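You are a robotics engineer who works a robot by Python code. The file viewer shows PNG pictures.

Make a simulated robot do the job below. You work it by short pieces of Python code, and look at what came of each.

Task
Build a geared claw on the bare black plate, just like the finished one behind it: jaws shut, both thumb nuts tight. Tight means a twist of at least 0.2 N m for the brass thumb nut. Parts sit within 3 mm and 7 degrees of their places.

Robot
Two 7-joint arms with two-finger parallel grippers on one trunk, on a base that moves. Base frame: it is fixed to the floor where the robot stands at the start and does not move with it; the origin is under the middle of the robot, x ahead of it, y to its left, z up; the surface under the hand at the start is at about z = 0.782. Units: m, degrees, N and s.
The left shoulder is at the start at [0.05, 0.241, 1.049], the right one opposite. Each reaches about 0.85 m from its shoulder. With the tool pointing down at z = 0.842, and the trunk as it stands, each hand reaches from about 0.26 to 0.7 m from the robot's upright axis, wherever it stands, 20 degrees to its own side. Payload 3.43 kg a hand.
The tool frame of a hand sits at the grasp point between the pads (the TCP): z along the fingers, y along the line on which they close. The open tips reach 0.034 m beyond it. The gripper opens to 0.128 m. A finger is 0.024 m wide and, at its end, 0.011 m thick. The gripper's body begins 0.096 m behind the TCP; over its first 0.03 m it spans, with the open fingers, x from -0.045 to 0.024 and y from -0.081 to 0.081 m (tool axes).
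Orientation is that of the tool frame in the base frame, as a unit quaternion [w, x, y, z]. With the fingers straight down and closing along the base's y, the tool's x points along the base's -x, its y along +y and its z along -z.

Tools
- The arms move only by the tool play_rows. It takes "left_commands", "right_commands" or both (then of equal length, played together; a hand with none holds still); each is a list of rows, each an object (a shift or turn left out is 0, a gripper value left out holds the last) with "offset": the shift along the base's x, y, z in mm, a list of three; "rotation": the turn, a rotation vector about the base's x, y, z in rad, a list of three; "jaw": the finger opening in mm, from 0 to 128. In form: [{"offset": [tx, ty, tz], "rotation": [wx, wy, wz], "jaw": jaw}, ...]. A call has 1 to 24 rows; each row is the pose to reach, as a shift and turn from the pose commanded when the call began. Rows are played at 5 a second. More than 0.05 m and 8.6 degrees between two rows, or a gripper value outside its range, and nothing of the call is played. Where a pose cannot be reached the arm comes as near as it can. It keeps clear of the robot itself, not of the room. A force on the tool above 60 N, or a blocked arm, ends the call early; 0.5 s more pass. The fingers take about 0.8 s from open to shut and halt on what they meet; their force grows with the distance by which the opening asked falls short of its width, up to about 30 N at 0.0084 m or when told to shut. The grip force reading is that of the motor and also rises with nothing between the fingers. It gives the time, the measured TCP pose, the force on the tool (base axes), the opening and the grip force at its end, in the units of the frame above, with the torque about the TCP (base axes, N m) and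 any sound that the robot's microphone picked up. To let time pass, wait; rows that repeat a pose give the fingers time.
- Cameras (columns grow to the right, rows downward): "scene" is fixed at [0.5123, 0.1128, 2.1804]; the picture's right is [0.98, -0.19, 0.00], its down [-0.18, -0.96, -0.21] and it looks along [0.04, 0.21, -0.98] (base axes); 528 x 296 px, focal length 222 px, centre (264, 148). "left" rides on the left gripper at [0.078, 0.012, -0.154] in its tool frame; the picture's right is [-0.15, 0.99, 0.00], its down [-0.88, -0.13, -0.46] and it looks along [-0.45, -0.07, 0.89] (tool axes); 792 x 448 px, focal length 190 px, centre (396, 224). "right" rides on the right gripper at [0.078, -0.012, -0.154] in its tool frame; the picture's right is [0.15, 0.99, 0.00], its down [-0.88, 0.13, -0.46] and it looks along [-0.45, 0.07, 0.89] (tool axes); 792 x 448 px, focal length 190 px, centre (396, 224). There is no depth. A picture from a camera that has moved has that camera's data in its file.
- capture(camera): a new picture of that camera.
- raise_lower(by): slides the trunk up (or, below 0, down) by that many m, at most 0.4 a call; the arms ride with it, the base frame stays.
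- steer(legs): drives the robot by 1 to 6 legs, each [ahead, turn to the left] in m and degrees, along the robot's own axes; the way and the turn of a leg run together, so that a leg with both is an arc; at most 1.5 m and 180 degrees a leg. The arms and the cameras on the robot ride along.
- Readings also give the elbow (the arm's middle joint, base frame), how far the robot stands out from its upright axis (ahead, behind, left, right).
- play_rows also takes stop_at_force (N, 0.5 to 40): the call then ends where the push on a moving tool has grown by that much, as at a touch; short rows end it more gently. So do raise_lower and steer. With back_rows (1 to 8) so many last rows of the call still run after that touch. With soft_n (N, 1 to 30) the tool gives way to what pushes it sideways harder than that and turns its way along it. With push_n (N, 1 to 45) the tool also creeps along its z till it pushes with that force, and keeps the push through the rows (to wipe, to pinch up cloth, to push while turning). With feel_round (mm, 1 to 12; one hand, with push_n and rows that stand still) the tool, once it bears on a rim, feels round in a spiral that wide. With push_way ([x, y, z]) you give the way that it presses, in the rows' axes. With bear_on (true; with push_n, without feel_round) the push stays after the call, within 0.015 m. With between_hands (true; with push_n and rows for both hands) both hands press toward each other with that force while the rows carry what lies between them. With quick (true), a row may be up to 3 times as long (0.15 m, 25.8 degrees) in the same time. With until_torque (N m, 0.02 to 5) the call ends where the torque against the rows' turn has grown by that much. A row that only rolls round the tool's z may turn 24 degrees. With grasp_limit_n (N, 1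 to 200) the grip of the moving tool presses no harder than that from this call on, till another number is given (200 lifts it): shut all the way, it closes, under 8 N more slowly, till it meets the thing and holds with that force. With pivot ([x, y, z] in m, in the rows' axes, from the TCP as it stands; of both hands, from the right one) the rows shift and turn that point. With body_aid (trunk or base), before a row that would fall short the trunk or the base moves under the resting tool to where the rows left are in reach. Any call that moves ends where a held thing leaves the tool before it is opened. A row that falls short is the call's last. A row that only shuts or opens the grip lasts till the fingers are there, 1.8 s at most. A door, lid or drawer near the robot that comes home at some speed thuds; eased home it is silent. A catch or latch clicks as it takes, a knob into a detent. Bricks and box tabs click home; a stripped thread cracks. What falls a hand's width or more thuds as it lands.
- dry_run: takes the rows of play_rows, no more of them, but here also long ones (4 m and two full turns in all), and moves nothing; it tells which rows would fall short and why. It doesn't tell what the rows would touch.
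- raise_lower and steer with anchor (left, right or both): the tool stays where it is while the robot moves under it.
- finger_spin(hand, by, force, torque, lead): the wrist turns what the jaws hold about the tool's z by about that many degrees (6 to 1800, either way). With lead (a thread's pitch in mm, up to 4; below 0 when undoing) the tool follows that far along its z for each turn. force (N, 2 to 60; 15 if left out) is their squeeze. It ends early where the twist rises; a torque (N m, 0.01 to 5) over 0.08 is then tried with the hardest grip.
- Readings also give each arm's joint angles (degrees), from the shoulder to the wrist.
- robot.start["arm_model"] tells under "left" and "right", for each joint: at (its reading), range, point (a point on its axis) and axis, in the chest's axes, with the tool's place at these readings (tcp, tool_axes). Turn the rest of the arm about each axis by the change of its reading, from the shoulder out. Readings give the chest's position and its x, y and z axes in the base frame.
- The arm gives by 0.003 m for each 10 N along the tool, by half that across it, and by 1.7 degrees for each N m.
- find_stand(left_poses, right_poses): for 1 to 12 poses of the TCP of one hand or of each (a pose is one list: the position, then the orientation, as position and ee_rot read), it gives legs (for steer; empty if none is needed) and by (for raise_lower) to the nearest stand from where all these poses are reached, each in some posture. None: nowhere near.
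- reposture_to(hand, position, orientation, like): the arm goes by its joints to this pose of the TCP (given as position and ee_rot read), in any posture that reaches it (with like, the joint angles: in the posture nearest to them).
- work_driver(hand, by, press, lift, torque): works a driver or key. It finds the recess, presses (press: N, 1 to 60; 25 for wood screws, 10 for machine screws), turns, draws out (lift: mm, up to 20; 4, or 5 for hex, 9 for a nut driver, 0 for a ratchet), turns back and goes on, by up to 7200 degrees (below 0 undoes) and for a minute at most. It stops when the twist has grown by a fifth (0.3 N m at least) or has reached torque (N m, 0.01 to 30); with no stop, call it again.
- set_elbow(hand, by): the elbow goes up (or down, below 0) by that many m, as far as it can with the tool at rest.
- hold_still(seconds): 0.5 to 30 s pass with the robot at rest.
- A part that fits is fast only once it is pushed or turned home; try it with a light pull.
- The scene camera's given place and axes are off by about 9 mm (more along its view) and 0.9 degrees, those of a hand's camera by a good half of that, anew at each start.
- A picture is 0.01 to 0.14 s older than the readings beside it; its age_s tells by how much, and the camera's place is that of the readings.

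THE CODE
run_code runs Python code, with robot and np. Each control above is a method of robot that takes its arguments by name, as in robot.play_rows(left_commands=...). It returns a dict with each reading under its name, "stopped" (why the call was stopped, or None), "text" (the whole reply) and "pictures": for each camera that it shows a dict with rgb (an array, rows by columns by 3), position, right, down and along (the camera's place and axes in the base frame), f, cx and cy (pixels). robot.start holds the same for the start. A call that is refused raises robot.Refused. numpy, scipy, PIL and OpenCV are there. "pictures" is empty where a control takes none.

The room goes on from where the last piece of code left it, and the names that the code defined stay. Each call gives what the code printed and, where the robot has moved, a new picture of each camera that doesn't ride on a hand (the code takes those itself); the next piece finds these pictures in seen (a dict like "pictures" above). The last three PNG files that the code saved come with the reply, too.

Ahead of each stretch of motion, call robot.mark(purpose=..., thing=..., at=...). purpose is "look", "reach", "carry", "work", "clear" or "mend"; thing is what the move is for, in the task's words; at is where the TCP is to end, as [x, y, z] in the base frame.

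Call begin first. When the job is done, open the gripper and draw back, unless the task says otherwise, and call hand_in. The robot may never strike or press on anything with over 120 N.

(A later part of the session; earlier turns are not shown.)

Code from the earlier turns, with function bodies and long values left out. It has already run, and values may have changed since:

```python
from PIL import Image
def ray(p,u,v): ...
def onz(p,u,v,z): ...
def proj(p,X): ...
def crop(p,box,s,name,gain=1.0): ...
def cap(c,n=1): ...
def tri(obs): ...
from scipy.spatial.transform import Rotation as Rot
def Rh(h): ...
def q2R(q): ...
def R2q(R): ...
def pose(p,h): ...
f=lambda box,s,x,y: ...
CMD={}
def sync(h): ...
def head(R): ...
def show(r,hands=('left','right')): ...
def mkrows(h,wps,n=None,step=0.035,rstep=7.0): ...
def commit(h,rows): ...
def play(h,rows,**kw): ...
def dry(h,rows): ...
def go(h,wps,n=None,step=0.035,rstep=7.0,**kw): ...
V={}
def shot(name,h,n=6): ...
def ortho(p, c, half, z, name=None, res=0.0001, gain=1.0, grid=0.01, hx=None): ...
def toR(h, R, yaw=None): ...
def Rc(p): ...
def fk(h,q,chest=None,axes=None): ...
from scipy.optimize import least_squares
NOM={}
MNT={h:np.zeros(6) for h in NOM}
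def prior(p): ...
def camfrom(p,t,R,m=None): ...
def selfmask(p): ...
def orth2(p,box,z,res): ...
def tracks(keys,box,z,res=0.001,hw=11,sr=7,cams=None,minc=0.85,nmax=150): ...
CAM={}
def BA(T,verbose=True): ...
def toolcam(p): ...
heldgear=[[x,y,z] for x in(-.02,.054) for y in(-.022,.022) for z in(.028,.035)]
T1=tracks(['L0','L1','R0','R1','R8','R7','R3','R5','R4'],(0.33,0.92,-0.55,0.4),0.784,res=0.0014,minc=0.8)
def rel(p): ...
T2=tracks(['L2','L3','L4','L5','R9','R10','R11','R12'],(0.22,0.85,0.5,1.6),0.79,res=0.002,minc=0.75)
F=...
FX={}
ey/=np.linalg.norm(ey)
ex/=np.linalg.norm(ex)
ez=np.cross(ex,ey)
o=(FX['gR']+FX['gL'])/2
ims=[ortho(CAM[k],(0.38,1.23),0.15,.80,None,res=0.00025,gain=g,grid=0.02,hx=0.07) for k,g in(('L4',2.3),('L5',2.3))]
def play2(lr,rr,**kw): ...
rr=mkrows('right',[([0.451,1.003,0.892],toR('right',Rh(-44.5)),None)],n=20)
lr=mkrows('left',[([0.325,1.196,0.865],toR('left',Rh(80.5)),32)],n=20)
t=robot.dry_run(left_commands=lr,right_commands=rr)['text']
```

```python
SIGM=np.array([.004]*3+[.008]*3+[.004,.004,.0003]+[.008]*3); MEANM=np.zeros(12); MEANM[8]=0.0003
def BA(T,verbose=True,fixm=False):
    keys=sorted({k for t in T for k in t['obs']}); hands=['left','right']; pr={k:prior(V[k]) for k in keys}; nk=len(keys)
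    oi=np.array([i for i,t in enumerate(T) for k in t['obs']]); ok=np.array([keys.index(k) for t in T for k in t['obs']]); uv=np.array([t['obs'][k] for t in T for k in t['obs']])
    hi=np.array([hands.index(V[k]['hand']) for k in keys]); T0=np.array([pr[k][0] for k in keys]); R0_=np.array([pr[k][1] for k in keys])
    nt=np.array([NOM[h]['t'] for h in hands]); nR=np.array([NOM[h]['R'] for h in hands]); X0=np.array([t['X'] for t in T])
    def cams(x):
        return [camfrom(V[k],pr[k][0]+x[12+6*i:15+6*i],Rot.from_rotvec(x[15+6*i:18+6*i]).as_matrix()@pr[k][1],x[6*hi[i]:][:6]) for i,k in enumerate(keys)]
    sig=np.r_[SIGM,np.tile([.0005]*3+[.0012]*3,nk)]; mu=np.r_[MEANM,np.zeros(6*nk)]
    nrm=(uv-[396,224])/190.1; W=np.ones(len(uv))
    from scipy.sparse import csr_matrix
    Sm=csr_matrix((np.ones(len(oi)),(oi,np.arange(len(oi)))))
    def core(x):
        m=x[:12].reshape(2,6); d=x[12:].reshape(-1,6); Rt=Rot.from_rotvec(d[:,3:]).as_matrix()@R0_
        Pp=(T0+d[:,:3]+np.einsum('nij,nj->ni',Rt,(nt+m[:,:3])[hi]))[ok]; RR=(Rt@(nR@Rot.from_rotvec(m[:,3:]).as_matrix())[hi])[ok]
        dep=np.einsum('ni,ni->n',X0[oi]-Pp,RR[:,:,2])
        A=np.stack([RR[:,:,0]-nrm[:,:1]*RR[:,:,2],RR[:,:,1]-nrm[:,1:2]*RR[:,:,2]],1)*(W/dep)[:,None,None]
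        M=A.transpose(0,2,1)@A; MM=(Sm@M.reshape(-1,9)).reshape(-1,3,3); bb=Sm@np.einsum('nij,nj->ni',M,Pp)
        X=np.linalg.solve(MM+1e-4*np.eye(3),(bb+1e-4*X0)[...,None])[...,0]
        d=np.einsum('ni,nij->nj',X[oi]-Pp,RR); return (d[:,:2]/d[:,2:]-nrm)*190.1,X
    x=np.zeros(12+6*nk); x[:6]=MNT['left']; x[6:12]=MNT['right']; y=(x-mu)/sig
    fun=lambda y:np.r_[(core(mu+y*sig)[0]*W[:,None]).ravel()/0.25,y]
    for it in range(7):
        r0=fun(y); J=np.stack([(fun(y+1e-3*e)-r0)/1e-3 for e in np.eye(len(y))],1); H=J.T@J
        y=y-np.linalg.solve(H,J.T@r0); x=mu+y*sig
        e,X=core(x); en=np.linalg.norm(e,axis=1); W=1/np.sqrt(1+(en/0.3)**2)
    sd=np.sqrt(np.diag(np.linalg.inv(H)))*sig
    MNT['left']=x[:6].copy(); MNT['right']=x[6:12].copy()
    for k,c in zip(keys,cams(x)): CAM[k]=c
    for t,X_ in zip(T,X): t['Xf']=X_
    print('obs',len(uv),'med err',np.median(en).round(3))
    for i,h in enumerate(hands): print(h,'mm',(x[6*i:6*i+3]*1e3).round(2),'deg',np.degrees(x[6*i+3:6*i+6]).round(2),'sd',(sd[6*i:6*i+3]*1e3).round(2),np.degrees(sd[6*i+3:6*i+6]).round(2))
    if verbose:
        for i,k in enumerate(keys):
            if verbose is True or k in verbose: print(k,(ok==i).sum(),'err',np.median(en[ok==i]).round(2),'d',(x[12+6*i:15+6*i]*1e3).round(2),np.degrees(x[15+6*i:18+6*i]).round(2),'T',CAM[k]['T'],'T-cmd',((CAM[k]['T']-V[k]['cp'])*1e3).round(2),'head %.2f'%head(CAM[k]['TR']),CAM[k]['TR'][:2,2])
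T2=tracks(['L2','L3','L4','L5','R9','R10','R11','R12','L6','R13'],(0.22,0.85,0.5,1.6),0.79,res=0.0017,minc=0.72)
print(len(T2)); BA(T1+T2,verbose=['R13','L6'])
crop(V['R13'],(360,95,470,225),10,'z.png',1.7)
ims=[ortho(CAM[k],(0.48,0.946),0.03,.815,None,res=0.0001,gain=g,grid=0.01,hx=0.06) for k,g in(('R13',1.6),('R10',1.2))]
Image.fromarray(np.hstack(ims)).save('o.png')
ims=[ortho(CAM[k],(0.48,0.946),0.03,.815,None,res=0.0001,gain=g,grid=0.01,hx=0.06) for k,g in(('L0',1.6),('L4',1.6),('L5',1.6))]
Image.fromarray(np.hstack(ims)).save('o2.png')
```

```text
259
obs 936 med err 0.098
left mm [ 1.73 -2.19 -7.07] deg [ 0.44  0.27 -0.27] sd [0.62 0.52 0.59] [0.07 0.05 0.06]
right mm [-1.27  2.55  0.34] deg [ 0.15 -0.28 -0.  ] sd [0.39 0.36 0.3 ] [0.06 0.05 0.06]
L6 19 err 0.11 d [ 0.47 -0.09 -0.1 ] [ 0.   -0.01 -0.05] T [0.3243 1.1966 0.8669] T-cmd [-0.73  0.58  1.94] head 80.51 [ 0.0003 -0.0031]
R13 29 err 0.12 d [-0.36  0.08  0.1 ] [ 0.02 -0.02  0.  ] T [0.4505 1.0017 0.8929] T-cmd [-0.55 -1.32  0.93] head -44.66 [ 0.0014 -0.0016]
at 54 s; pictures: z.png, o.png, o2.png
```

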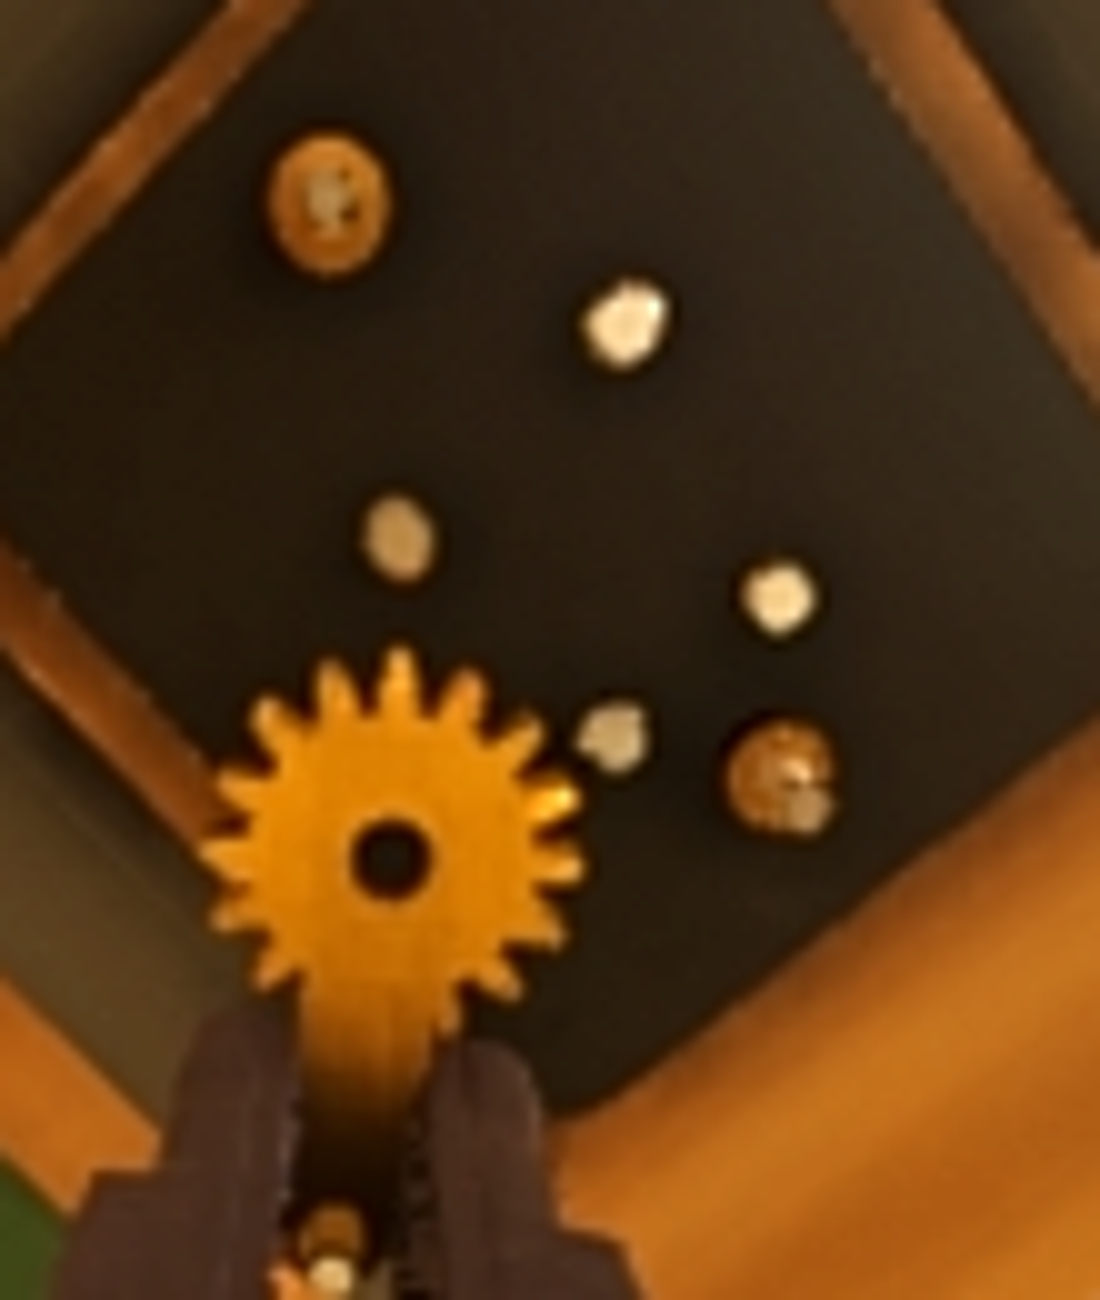

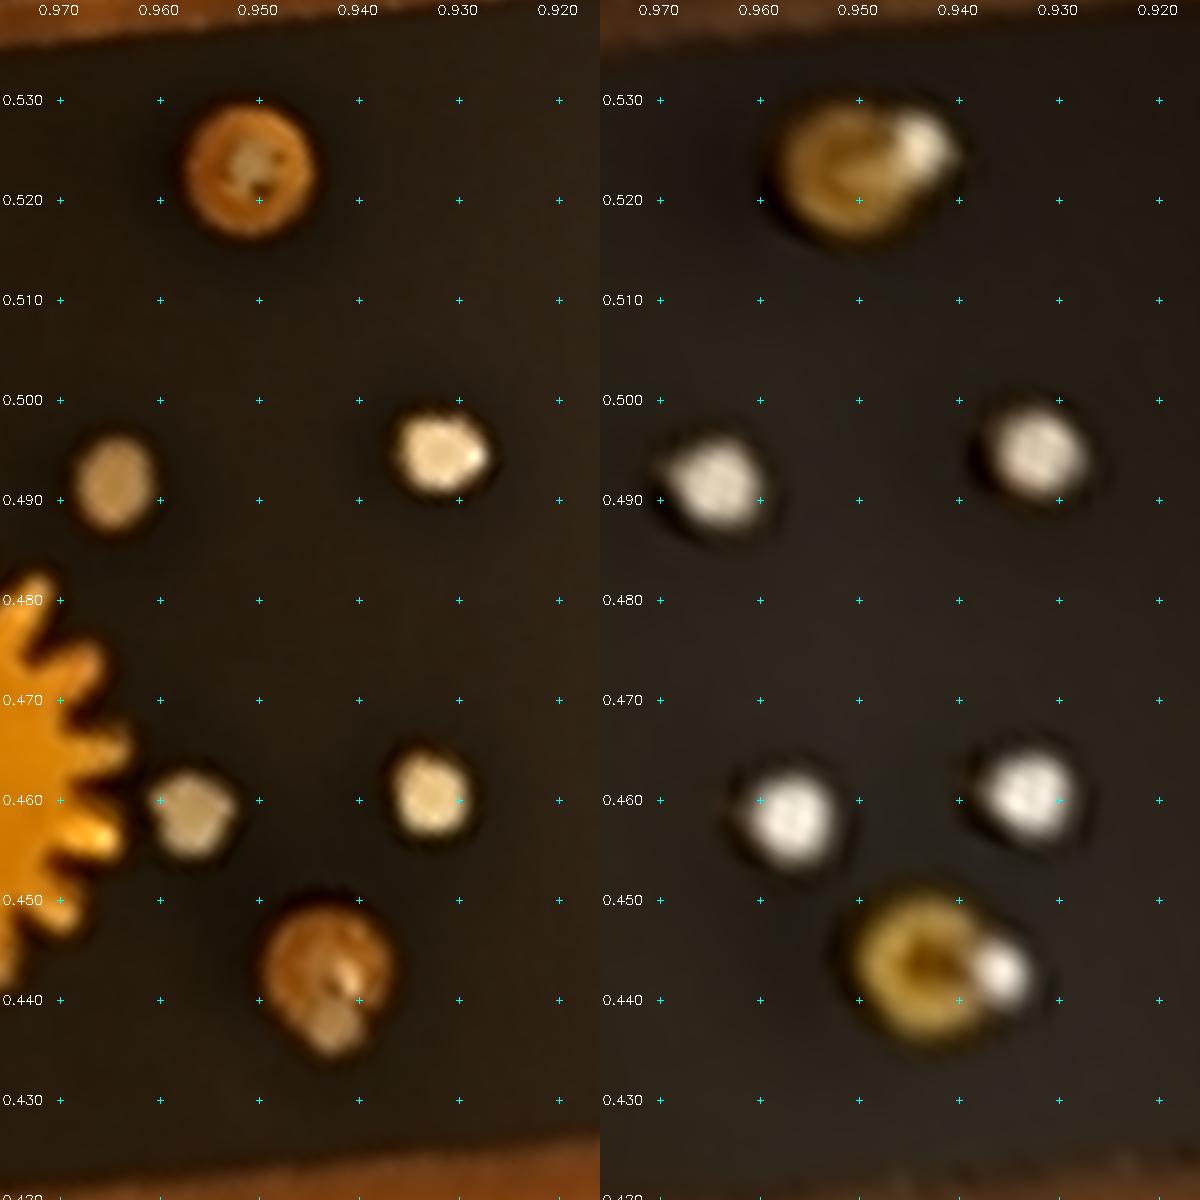

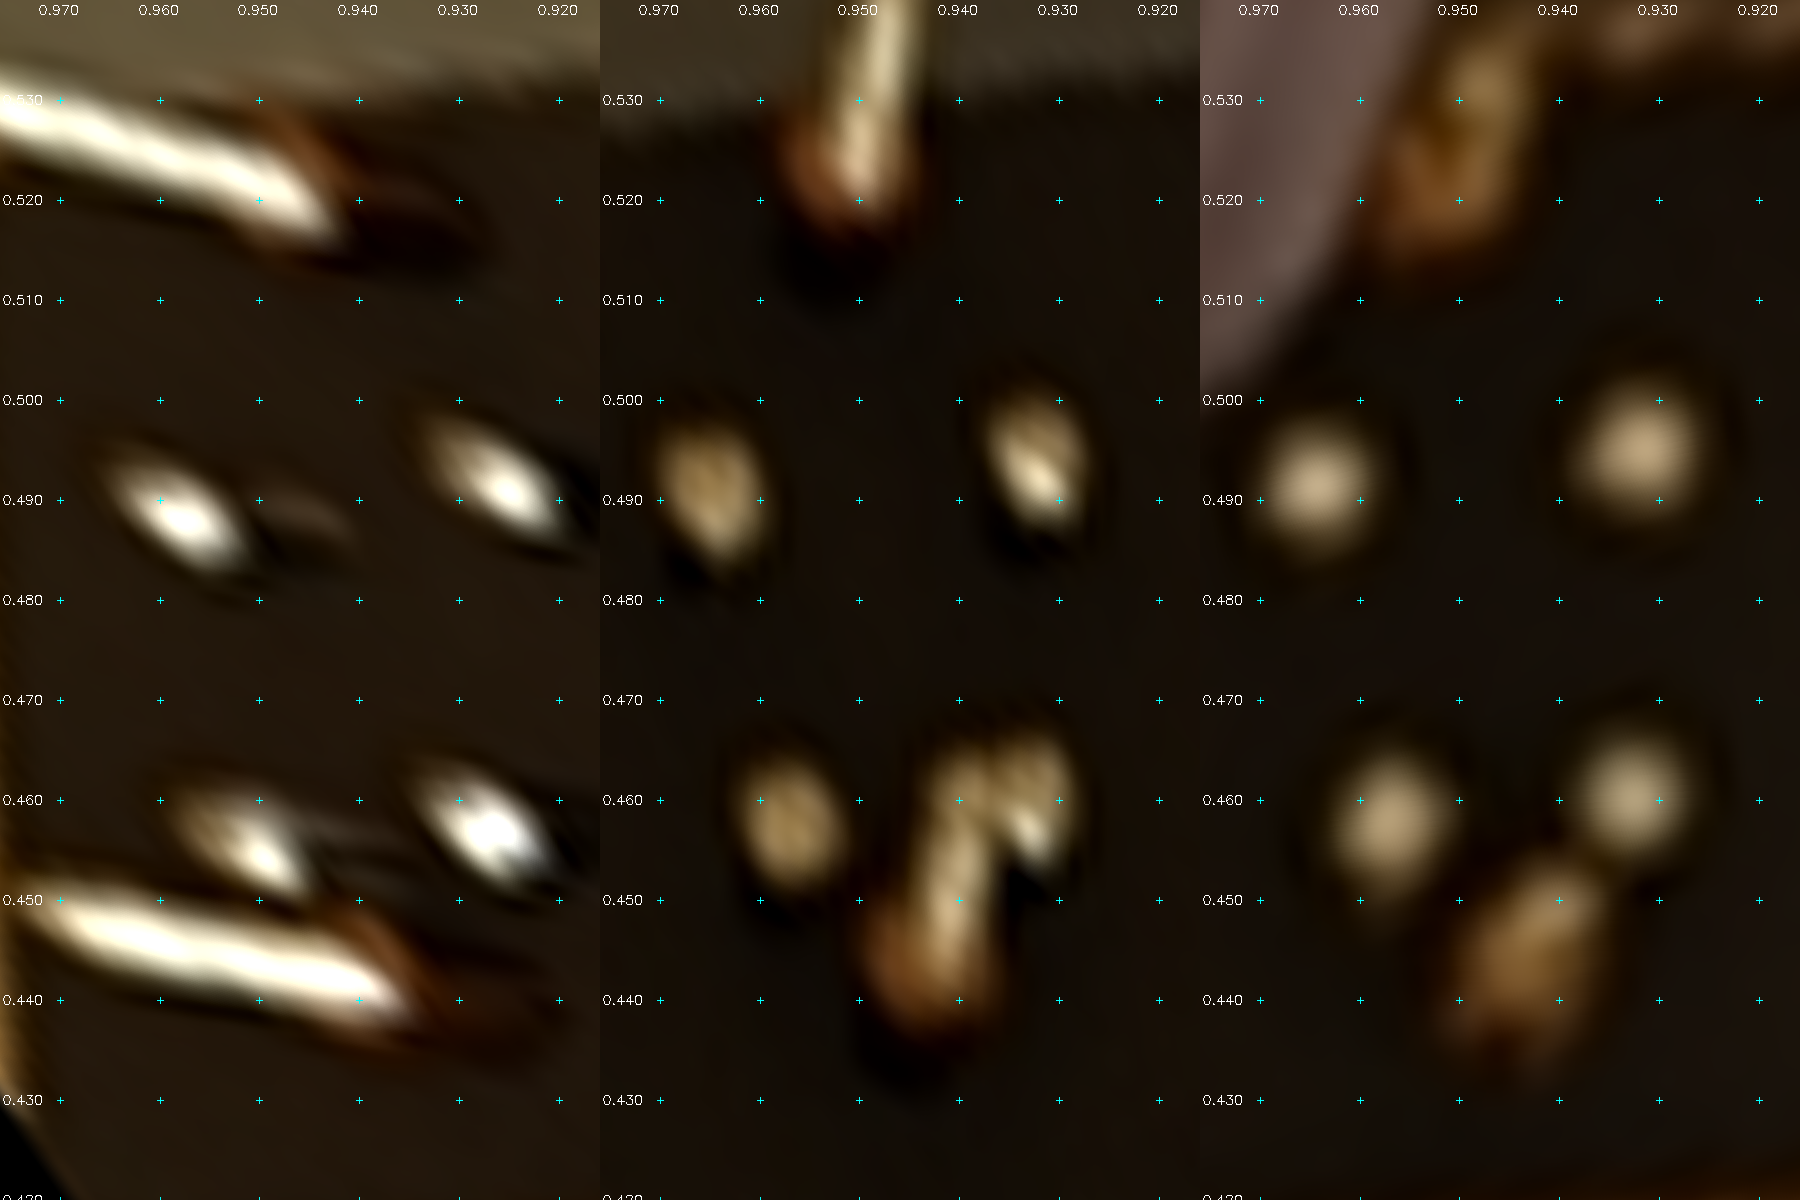

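```python
from scipy.ndimage import map_coordinates
def samp(p,W,ch=(.4,.45,.15)):
    uv=proj(p,W)-0.5; g=p['rgbf']@np.array(ch)
    return map_coordinates(g,[uv[...,1],uv[...,0]],order=3,mode='nearest')
def circ(p,c,r,sign,ch=(.4,.45,.15),w=0.002,arc=None):
    # sign +1: bright inside; fits a circle in the plane z=c[2]
    c=np.array(c,float); th=np.radians(np.arange(0,360,5) if arc is None else arc); D=np.c_[np.cos(th),np.sin(th),0*th]
    for it in range(4):
        rs=np.linspace(max(r-w,0),r+w,81); g=samp(p,c+rs[None,:,None]*D[:,None,:],ch)*sign
        d=np.clip(-np.diff(g,axis=1),0,None)**2; rm=(rs[1:]+rs[:-1])/2; re=(d*rm).sum(1)/(d.sum(1)+1e-9)
        wt=np.sqrt(np.sqrt(d.sum(1))); wt=np.clip(wt/np.median(wt),0,1)
        s=least_squares(lambda x:(re*1e3-x[2]-D[:,:2]@x[:2])*wt,[0,0,r*1e3],loss='soft_l1',f_scale=0.2)
        c[:2]+=s.x[:2]/1e3; r=s.x[2]/1e3
    return c,round(r*1e3,2),round(float(np.std(s.fun)),2)
G0={'gL':(.4917,.9644,.8145,.0037),'gR':(.4947,.9318,.8145,.0037),'lL':(.4585,.9567,.8145,.0037),'lR':(.4605,.9328,.8145,.0037),'sF':(.523,.951,.8155,.0065),'sN':(.443,.943,.8155,.0065)}
M={}
for k in ['R13','R10','R9','L5']:
    M[k]={}
    for n,g in G0.items():
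        M[k][n]=circ(CAM[k],g[:3],g[3],1,ch=(1,0,0),w=0.002 if k=='R13' else 0.003); print(k,n,M[k][n])
for n in G0: print(n,tri([(CAM[k],*proj(CAM[k],M[k][n][0])) for k in (['R13','R10','R9','L5'] if n[0]!='s' else ['R13','R10','R9'])])[0])
for k in ['R6','R7','R12','R13']: print(k,circ(toolcam(V[k]),(.0315,0,.0283),.0038,-1,ch=(1,0,0)))
for n,a,b_,c_,d_,e_ in [('n1',(1037,268),(347,188),(931,120),(762,373),(908,483)),('n2',(556,326),(426,592),(818,99),(815,414),(940,320.5)),('n3',(262,768),None,(715,209),(896,399),(755.5,106))]:
    obs=[(CAM['R9'],*f((320,120),10,*a)),(CAM['R11'],c_[0]/2,c_[1]/2),(CAM['L5'],d_[0]/2,d_[1]/2),(CAM['L6'],e_[0]/2,e_[1]/2)]
    if b_: obs.append((CAM['L2'],*f((250,160),12,*b_)))
    print(n,tri(obs)[0])
Z=np.array([t['Xf'][2] for t in T2 if len(t['obs'])>3]); print(np.sort(Z))
```

```text
R13 gL (array([0.4916, 0.9645, 0.8145]), np.float64(3.81), 0.29)
R13 gR (array([0.4947, 0.9317, 0.8145]), np.float64(3.72), 0.28)
R13 lL (array([0.4585, 0.9569, 0.8145]), np.float64(3.81), 0.28)
R13 lR (array([0.4602, 0.9328, 0.8145]), np.float64(3.45), 0.21)
R13 sF (array([0.5229, 0.9511, 0.8155]), np.float64(6.24), 0.09)
R13 sN (array([0.4429, 0.9434, 0.8155]), np.float64(6.25), 0.44)
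R10 gL (array([0.4916, 0.964 , 0.8145]), np.float64(3.72), 0.16)
R10 gR (array([0.4947, 0.9319, 0.8145]), np.float64(3.72), 0.11)
R10 lL (array([0.4581, 0.9566, 0.8145]), np.float64(3.66), 0.12)
R10 lR (array([0.4606, 0.9327, 0.8145]), np.float64(3.6), 0.14)
R10 sF (array([0.5231, 0.9509, 0.8155]), np.float64(6.55), 0.79)
R10 sN (array([0.4434, 0.9429, 0.8155]), np.float64(6.62), 0.71)
R9 gL (array([0.4916, 0.9642, 0.8145]), np.float64(3.79), 0.1)
R9 gR (array([0.4946, 0.9317, 0.8145]), np.float64(3.76), 0.13)
R9 lL (array([0.4581, 0.9565, 0.8145]), np.float64(3.82), 0.21)
R9 lR (array([0.4606, 0.9327, 0.8145]), np.float64(3.75), 0.15)
R9 sF (array([0.523 , 0.951 , 0.8155]), np.float64(6.41), 0.71)
R9 sN (array([0.4434, 0.9428, 0.8155]), np.float64(6.74), 0.75)
L5 gL (array([0.4917, 0.9641, 0.8145]), np.float64(3.84), 0.14)
L5 gR (array([0.4952, 0.9316, 0.8145]), np.float64(4.18), 0.1)
L5 lL (array([0.4581, 0.9567, 0.8145]), np.float64(4.32), 0.19)
L5 lR (array([0.4605, 0.9326, 0.8145]), np.float64(4.08), 0.05)
L5 sF (array([0.5222, 0.951 , 0.8155]), np.float64(5.85), 0.51)
L5 sN (array([0.4445, 0.9424, 0.8155]), np.float64(6.31), 0.55)
gL [0.4916 0.9643 0.815 ]
gR [0.4947 0.9319 0.8151]
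lL [0.4582 0.9567 0.8145]
lR [0.4604 0.9328 0.8147]
sF [0.5229 0.9511 0.816 ]
sN [0.4434 0.9435 0.817 ]
R6 (array([ 0.0311, -0.0004,  0.0283]), np.float64(3.77), 0.04)
R7 (array([ 0.0311, -0.0004,  0.0283]), np.float64(3.95), 0.08)
R12 (array([ 0.0311, -0.0002,  0.0283]), np.float64(3.92), 0.04)
R13 (array([ 0.0311, -0.0003,  0.0283]), np.float64(3.9), 0.05)
n1 [0.3823 1.1095 0.7955]
n2 [0.417  1.2168 0.8034]
n3 [0.3496 1.3382 0.7951]
[0.7788 0.7796 0.7817 0.7825 0.783  0.7837 0.7837 0.7855 0.7868 0.7892 0.7895 0.7895 0.7903 0.7904 0.7905 0.7909 0.791  0.7911 0.7916 0.7917 0.7918 0.7918
 0.7921 0.7929 0.7941 0.7955 0.7966 0.7972 0.7972 0.7989 0.799  0.799  0.7994 0.7994 0.8002 0.8007 0.8023 0.8024 0.8025 0.8027 0.8027 0.8027 0.8029 0.8039
 0.804  0.8043 0.8047 0.8047 0.8051 0.811  0.8137 0.8155 0.8157 0.8185]
at 54 s; pictures: none, as the robot has not moved
```

```python
O=np.array([0.49312,0.9481]); PH=5.5
EX=np.array([np.cos(np.radians(PH)),np.sin(np.radians(PH))]); EY=np.array([-EX[1],EX[0]])
def W(x,y,z): return np.r_[O+(EX*x+EY*y)/1e3,z]
def PL(X): return np.array([(X[:2]-O)@EX,(X[:2]-O)@EY])*1e3
LM={'gL':(W(0,16.2,.8148),.0037),'gR':(W(0,-16.2,.8148),.0037),'lL':(W(-34,12,.8148),.0037),'lR':(W(-34,-12,.8148),.0037),'sF':(W(30,0,.816),.0063),'sN':(W(-50,0,.816),.0063)}
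def loc(name,lms,gain=1):
    p=V[name]; t,R=prior(p); c=camfrom(p,t,R); A=[];b=[];wt=[]
    for n in lms:
        m=circ(c,*LM[n],1,ch=(1,0,0)); d=(m[0]-LM[n][0])[:2]*1e3; print(' ',n,d.round(2),m[1:])
        s=(LM[n][0]-c['position']); s=s[:2]/-s[2]; w_=1/(0.1+0.4*m[2])
        A+=[np.array([1,0,s[0]])*w_,np.array([0,1,s[1]])*w_]; b+=list(-d*w_)
    A+=list(np.eye(3)/[0.7,0.7,0.45]); b+=[0,0,0]
    dt=np.linalg.lstsq(np.array(A),np.array(b),rcond=None)[0]/1e3
    CAM[name]=c=camfrom(p,t+dt,R); print(name,'dt',(dt*1e3).round(2),'T',c['T'],'T-cmd',((c['T']-p['cp'])*1e3).round(2),'head %.2f'%head(R),R[:2,2]); return c
def tcp_for(X,hd,inhand): return np.array(X)-Rh(hd)@np.array(inhand)
HB=np.array([.0311,-.0003,.0343])
tgt=tcp_for(LM['gL'][0]+[0,0,.002],PH-50,HB); err=CAM['R13']['T']-CMD['right']['p']; print(tgt,err)
go('right',[(tgt-err*0.7,0,None)],n=7)
p=shot('R14','right'); p['held']=heldgear; crop(p,(360,110,470,230),10,'z.png',1.7)
c=loc('R14',['gR','lL','lR','sF'])
h=circ(toolcam(p),(.0311,-.0003,.0283),.0038,-1,ch=(1,0,-1)); print(h)
hw=c['T']+c['TR']@HB; print('bore-post',(hw-LM['gL'][0])*1e3)
```

```text
[0.4692 0.9858 0.8511] [-0.0005 -0.0013  0.0009]
t 55.5 stopped: None
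right p [0.4706, 0.9865, 0.8516] cmd [0.4696 0.9867 0.8504] head -44.7 z [-0.0008 -0.0018 -1.    ] F [0.1, -1.1, -0.3] T [-0.01, 0.02, 0.0] w 0.0119 gf 29.9 
   q [87.8, 19.7, -110.9, 91.3, -92.7, 68.6, 144.7] elbow [0.499, 0.71, 1.1984]
   right joints allow a turn about the tool's z of : [30.0, -310.0]
   stops so far : 2
R14 campos [0.5331 0.9391 1.0059] spread [0. 0. 0.]
  gR [ 1.06 -0.96] (np.float64(3.82), 0.2)
  lL [ 1.07 -1.17] (np.float64(3.61), 0.12)
  lR [ 1.31 -1.4 ] (np.float64(3.68), 0.18)
  sF [ 0.72 -1.03] (np.float64(6.13), 0.1)
R14 dt [-0.87  1.1   0.53] T [0.4692 0.9871 0.8519] T-cmd [-0.4   0.42  1.46] head -44.69 [-0.0015 -0.0017]
(array([ 0.0313, -0.0002,  0.0283]), np.float64(3.78), 0.05)
bore-post [-0.1373  1.2058  2.8134]
at 55 s; pictures: scene, z.png
```

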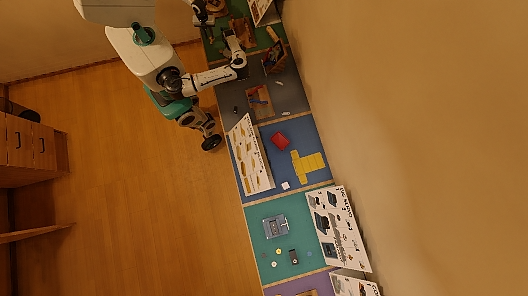

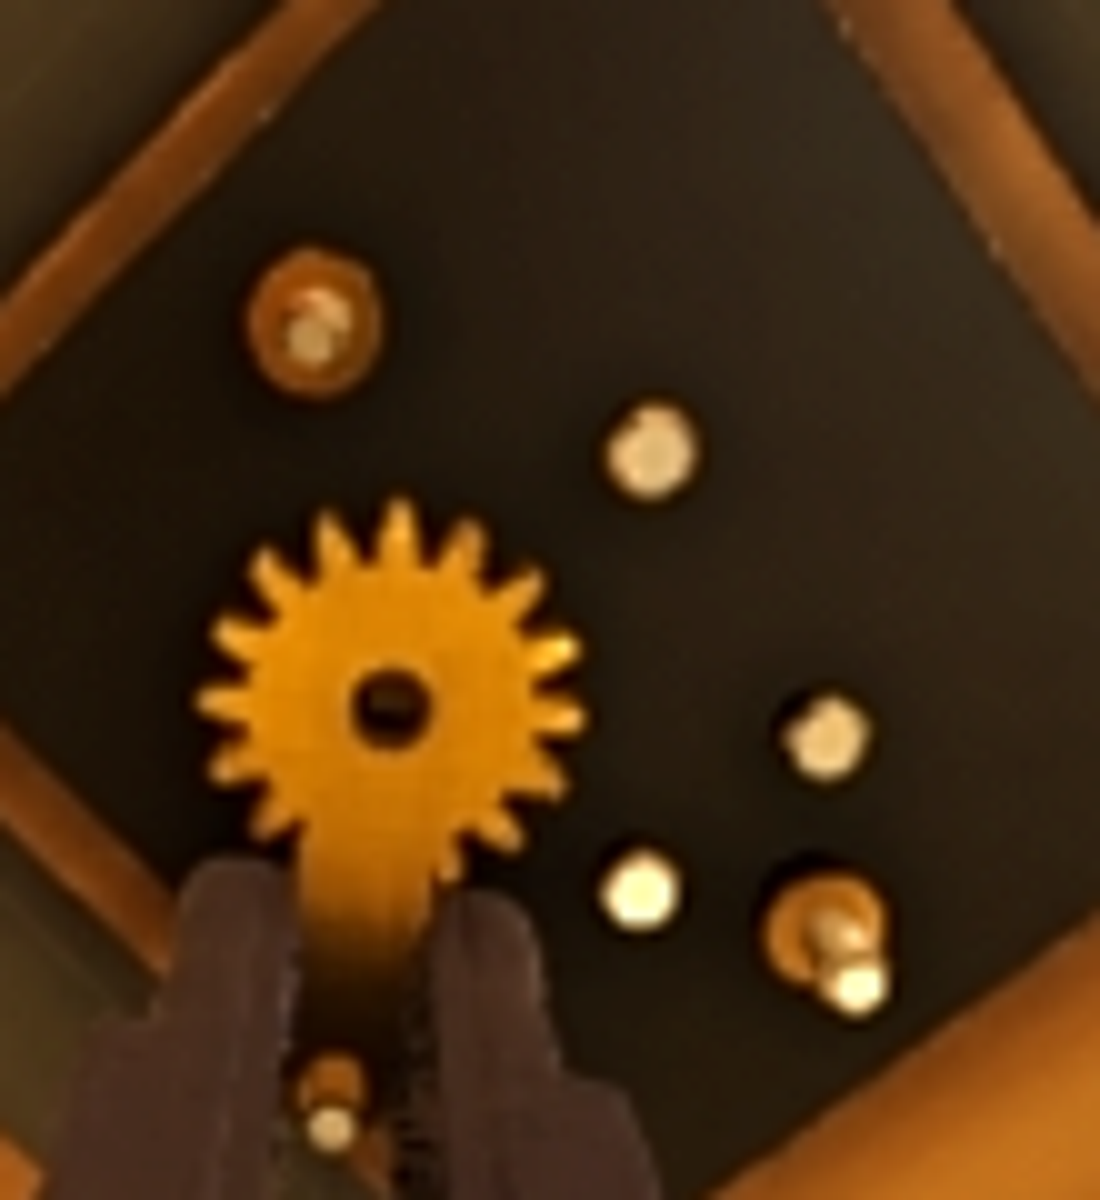

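```python
def nudge(h,d,yaw=0,n=2,**kw):
    return play(h,[dict(offset=[float(x*(i+1)/n) for x in d],rotation=[0,0,float(np.radians(yaw)*(i+1)/n)]) for i in range(n)],**kw)
def down(h,dist,step=0.6,force=4,lat=(0,0),**kw):
    n=int(np.ceil(dist/step)); p0=CMD[h]['p'].copy()
    rows=[dict(offset=[float(lat[0]),float(lat[1]),-float(dist*(i+1)/n)]) for i in range(n)]
    r=robot.play_rows(**{h+'_commands':rows},stop_at_force=force,**kw); commit(h,rows)
    if r['stopped']: CMD[h]['p'][2]=r[h+'_position'][2]
    show(r,(h,)); return r
nudge('right',[0.1,-1.2,-1.5])
p=shot('R15','right'); p['held']=heldgear
c=loc('R15',['gR','lL','lR','sF']); d=(c['T']+c['TR']@HB-LM['gL'][0])*1e3; print('bore-post',d)
if np.linalg.norm(d[:2])<0.45:
    down('right',12,lat=-d[:2])
    p=shot('R16','right'); p['held']=heldgear
    c=loc('R16',['gR','lL','lR','sF']); d=(c['T']+c['TR']@HB-LM['gL'][0])*1e3; print('bore-post',d)
    print(circ(toolcam(p),(.0311,-.0003,.0283),.0038,-1,ch=(1,0,-1)))
crop(p,(360,110,470,230),10,'z.png',1.7)
```

```text
t 56.2 stopped: None
right p [0.4694, 0.9849, 0.8498] cmd [0.4697 0.9855 0.8489] head -44.7 z [ 0.0018 -0.0008 -1.    ] F [0.4, 0.3, 0.4] T [-0.02, 0.01, -0.01] w 0.0119 gf 30.4 
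   q [87.7, 19.9, -111.0, 91.6, -93.0, 68.4, 144.8] elbow [0.5001, 0.7076, 1.1991]
   right joints allow a turn about the tool's z of : [30.0, -310.0]
   stops so far : 2
R15 campos [0.5328 0.9391 1.0063] spread [0. 0. 0.]
  gR [ 0.52 -0.22] (np.float64(3.63), 0.25)
  lL [ 0.56 -0.57] (np.float64(3.87), 0.25)
  lR [ 0.65 -0.51] (np.float64(3.69), 0.16)
  sF [ 0.31 -0.2 ] (np.float64(6.12), 0.12)
R15 dt [-0.41  0.35  0.34] T [0.4691 0.9856 0.8508] T-cmd [-0.52  0.05  1.9 ] head -44.72 [ 0.0013 -0.001 ]
bore-post [-0.0751 -0.3514  1.7967]
t 60.6 stopped: stopped in row 19 (right hand): the force on the tool changed by as much as was asked; the commanded pose now lies on the row's line, as far along as the tool got
right p [0.4692, 0.9861, 0.8407] cmd [0.4697 0.9859 0.8407] head -44.7 z [ 0.0018 -0.0008 -1.    ] F [-0.7, 0.5, 0.4] T [0.01, 0.02, -0.02] w 0.0119 gf 30.1 
   q [86.7, 19.4, -111.4, 90.6, -93.7, 67.7, 144.7] elbow [0.5004, 0.7109, 1.194]
   right joints allow a turn about the tool's z of : [30.0, -310.0]
   stops so far : 2
   stopped in row 19 (right hand) : the force on the tool changed by as much as was asked; the commanded pose now lies on the row's line, as far along as the tool got
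R16 campos [0.5329 0.9395 0.996 ] spread [0. 0. 0.]
  gR [0.86 0.02] (np.float64(3.8), 0.16)
  lL [ 0.85 -0.43] (np.float64(3.74), 0.31)
  lR [ 0.94 -0.2 ] (np.float64(3.65), 0.24)
  sF [ 0.41 -0.28] (np.float64(6.01), 0.12)
R16 dt [-0.58  0.18  0.62] T [0.469  0.9862 0.8416] T-cmd [-0.75  0.3   0.87] head -44.69 [ 0.0009 -0.0018]
bore-post [-0.2357  0.2357 -7.4694]
(array([ 0.0311, -0.0002,  0.0283]), np.float64(3.96), 0.14)
at 61 s; pictures: scene, z.png
```

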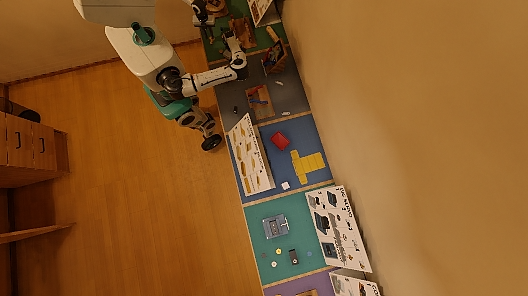

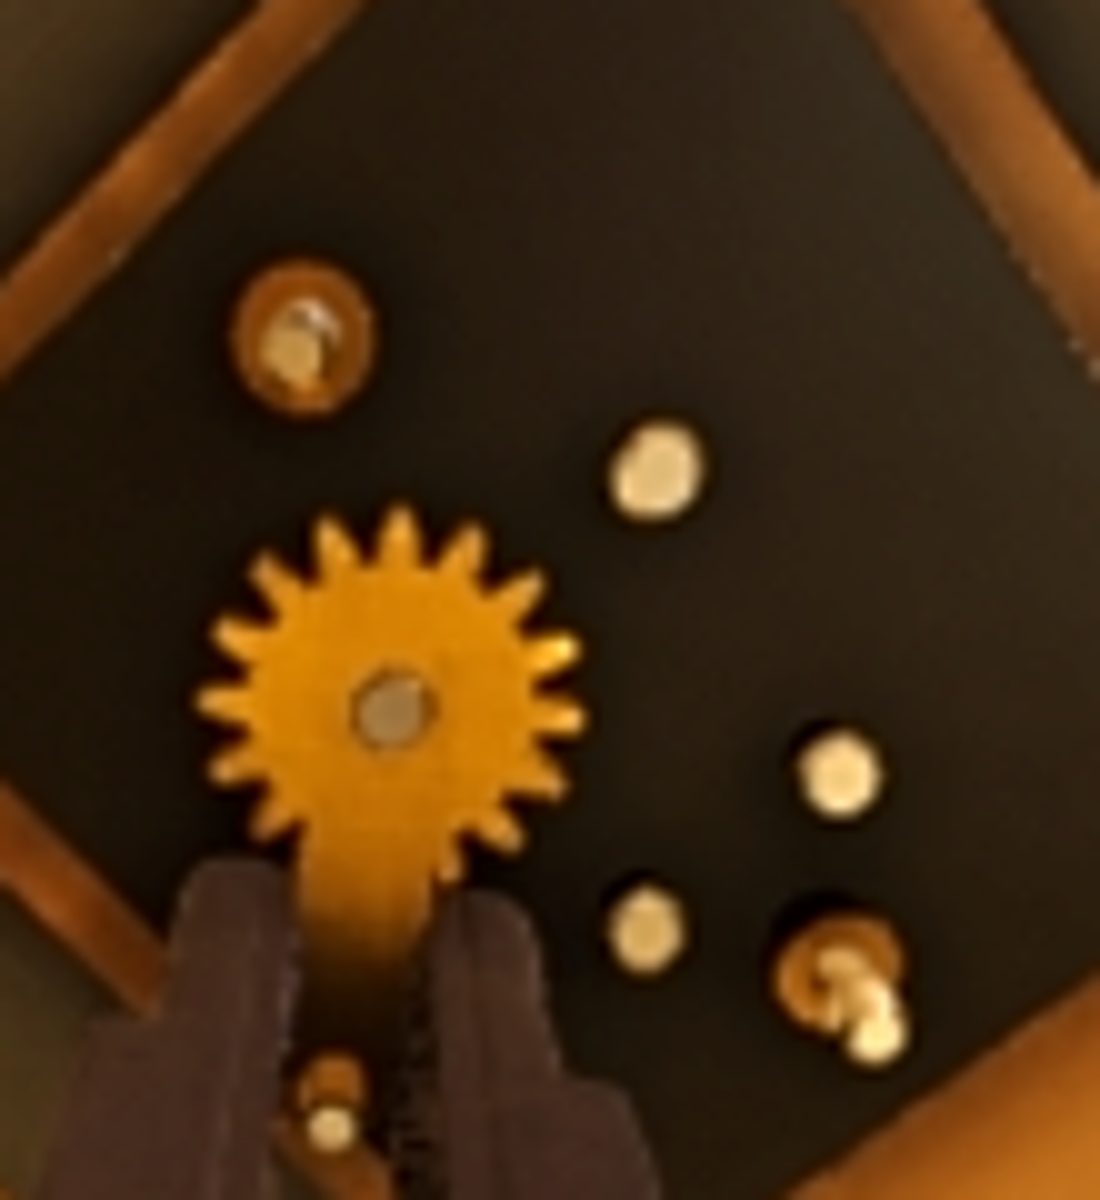

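```python
crop(V['L5'],(0,215,250,420),6,'z.png',2.0)
crop(V['L1'],(0,220,190,390),7,'z2.png',1.7)
tc=toolcam(V['R16'])
def onx(p,u,v,x):
    d=ray(p,u,v); return p['position']+d*(x-p['position'][0])/d[0]
for uv in [(229,262),(554,298)]: print('rail',onz(tc,*uv,-0.096)*1e3)
for uv in [(229,262),(554,298),(179,302),(593,344),(183,311),(590,350),(35,432),(666,447)]: print(uv,onx(tc,*uv,0.024)*1e3)
for k,(a,b_,c_,d_) in F.items():
    obs=[(CAM['R12'],*f((205,155),11,*a)),(CAM['L3'],*f((0,110),8,*b_)),(CAM['L2'],*f((0,90),8,*c_))]
    FX[k],e_=tri(obs); print(k,FX[k])
for n,a,b_ in [('topR',(125,268),(90,348)),('topL',(372,1000),(615,755)),('botR',(1340,128),(1125,152)),('botL',(1375,660),(1432,495)),('labR',(1385,112),(1172,143))]:
    print(n,tri([(CAM['R12'],*f((205,155),11,*a)),(CAM['L3'],*f((0,110),8,*b_))]))
```

```text
rail [ 21.6735 -65.9993 -96.    ]
rail [ 22.1291  66.4142 -96.    ]
(229, 262) [ 24.     -63.5755 -98.4666]
(554, 298) [ 24.      63.8177 -98.0002]
(179, 302) [  24.      -63.5863 -116.4036]
(593, 344) [  24.       62.5473 -116.6797]
(183, 311) [  24.      -60.1015 -118.9468]
(590, 350) [  24.       59.4404 -118.7981]
(35, 432) [  24.      -61.0604 -142.0453]
(666, 447) [  24.       57.3909 -139.0057]
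gR [0.7359 0.9252 0.9523]
gL [0.7321 0.9576 0.9528]
lR [0.7147 0.9279 0.9255]
lL [0.7127 0.9516 0.9255]
pgR [0.7144 0.8947 0.935 ]
plR [0.696  0.8969 0.9062]
pgL [0.7076 0.9833 0.934 ]
plL [0.6878 0.977  0.9062]
nFar [0.7358 0.9421 0.9876]
nNear [0.69   0.9374 0.9223]
sR [0.6712 0.8827 0.8319]
sL [0.6616 0.9859 0.8311]
topR (array([0.781 , 0.885 , 0.9857]), [array([ 0., -0.]), array([-0.,  0.])])
topL (array([0.7715, 1.0088, 0.9822]), [array([-0.1,  0. ]), array([ 0.1, -0. ])])
botR (array([0.6679, 0.8729, 0.8227]), [array([ 0.1, -0.1]), array([-0. ,  0.1])])
botL (array([0.657 , 0.9969, 0.8226]), [array([-0.4,  0.4]), array([ 0.2, -0.5])])
labR (array([0.6627, 0.8711, 0.8108]), [array([-0.1,  0.1]), array([ 0. , -0.1])])
at 61 s; pictures: z.png, z2.png
```

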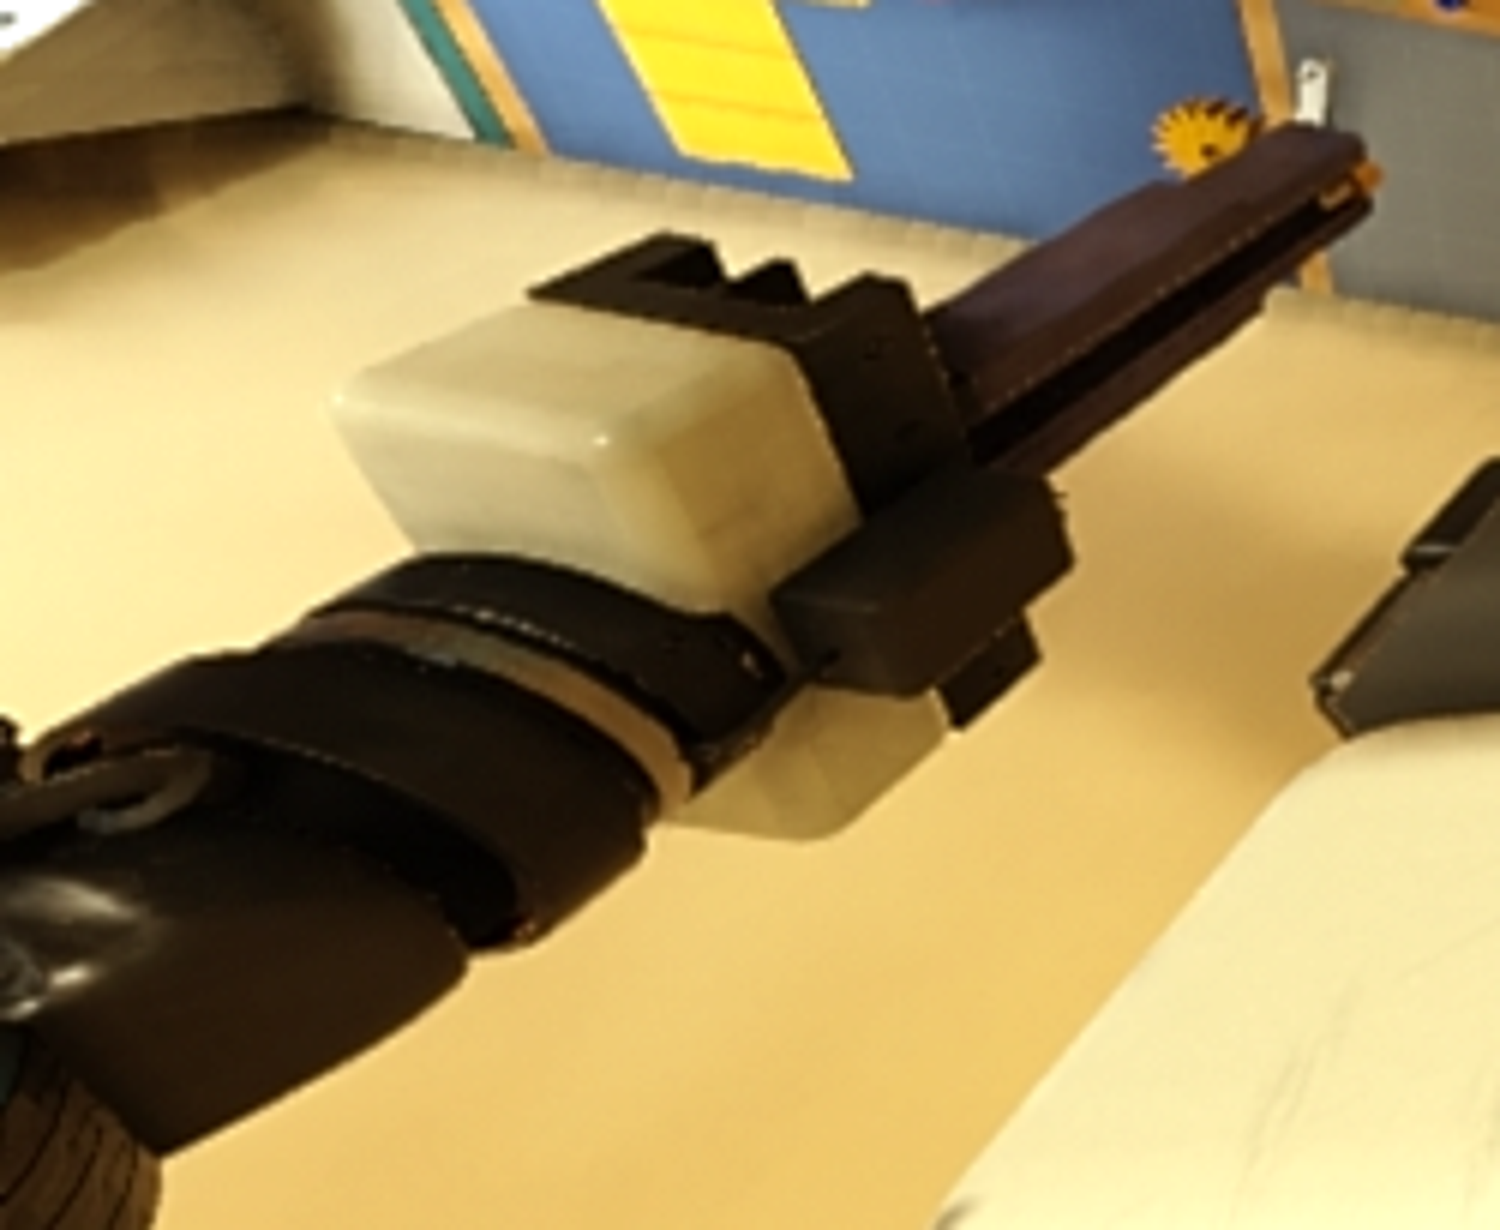

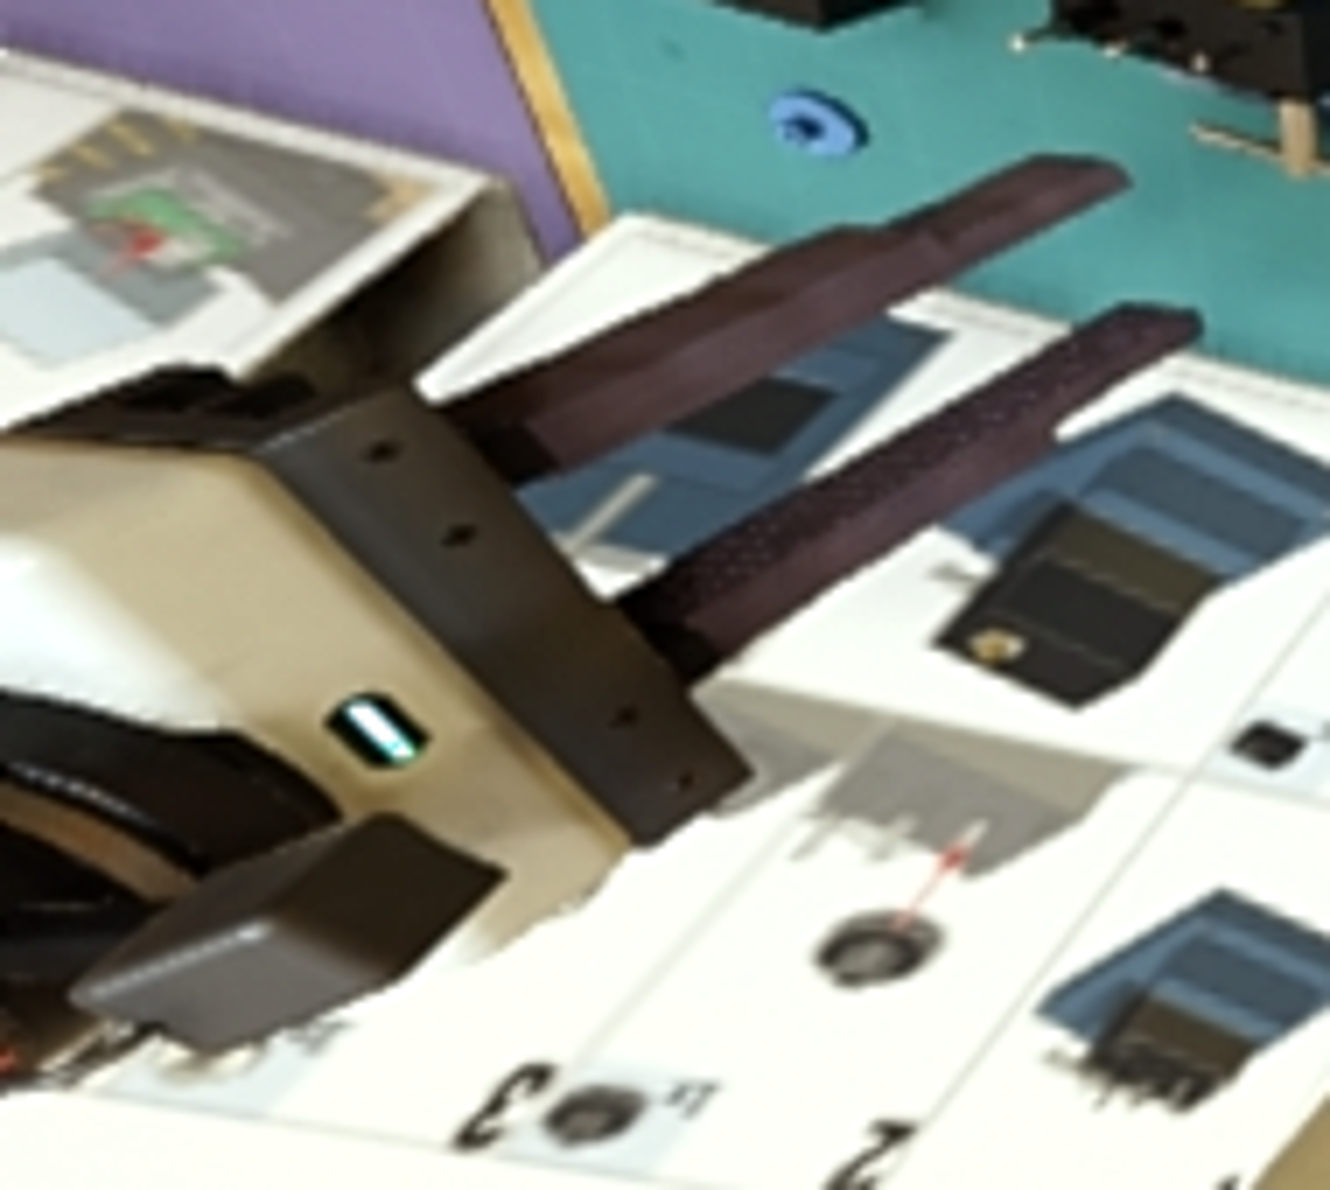

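```python
robot.mark(purpose='clear',thing='yellow gear arm',at=[0.47,0.986,0.885])
def release(h,jaw,up=0.042):
    rows=[dict(offset=[0,0,0.3],jaw=jaw)]+[dict(offset=[0,0,float(z*up*1e3)]) for z in (0.06,0.25,0.6,1.0)]
    rows=[dict(offset=[0,0,0],jaw=jaw)]+rows
    return play(h,rows)
release('right',21)
p=shot('R17','right'); c=loc('R17',['gR','lL','lR','sF']); ortho(c,(0.48,0.96),0.055,.813,'o.png',gain=1.6,hx=0.06)
p=CAM['L6']; ca=circ(p,(0.3305,1.2265,.7885),.0038,-1,ch=(1,0,0)); print(ca); ortho(p,(0.33,1.21),0.05,.7885,'o2.png',gain=1.7,hx=0.04)
crop(p,(340,135,450,235),10,'z.png',2.2)
```

```text
t 62.7 stopped: None
right p [0.4716, 0.9852, 0.8827] cmd [0.4697 0.9859 0.8827] head -44.5 z [-0.0008 -0.0018 -1.    ] F [-0.4, 0.0, 0.7] T [0.01, 0.03, -0.01] w 0.0204 gf 0.0 
   q [90.6, 21.1, -108.9, 93.6, -90.6, 71.4, 144.4] elbow [0.4998, 0.7027, 1.2138]
   right joints allow a turn about the tool's z of : [30.0, -310.0]
   stops so far : 2
R17 campos [0.5344 0.9383 1.0383] spread [0. 0. 0.]
  gR [ 0.44 -0.31] (np.float64(3.98), 0.17)
  lL [ 0.34 -0.35] (np.float64(3.79), 0.13)
  lR [ 0.47 -0.44] (np.float64(3.74), 0.18)
  sF [ 0.25 -0.44] (np.float64(6.07), 0.15)
R17 dt [-0.33  0.38  0.15] T [0.4708 0.9853 0.8829] T-cmd [ 1.04 -0.57  0.19] head -44.55 [-0.0013 -0.0012]
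(array([0.3304, 1.2266, 0.7885]), np.float64(3.67), 0.08)
at 63 s; pictures: scene, o.png, o2.png, z.png
```

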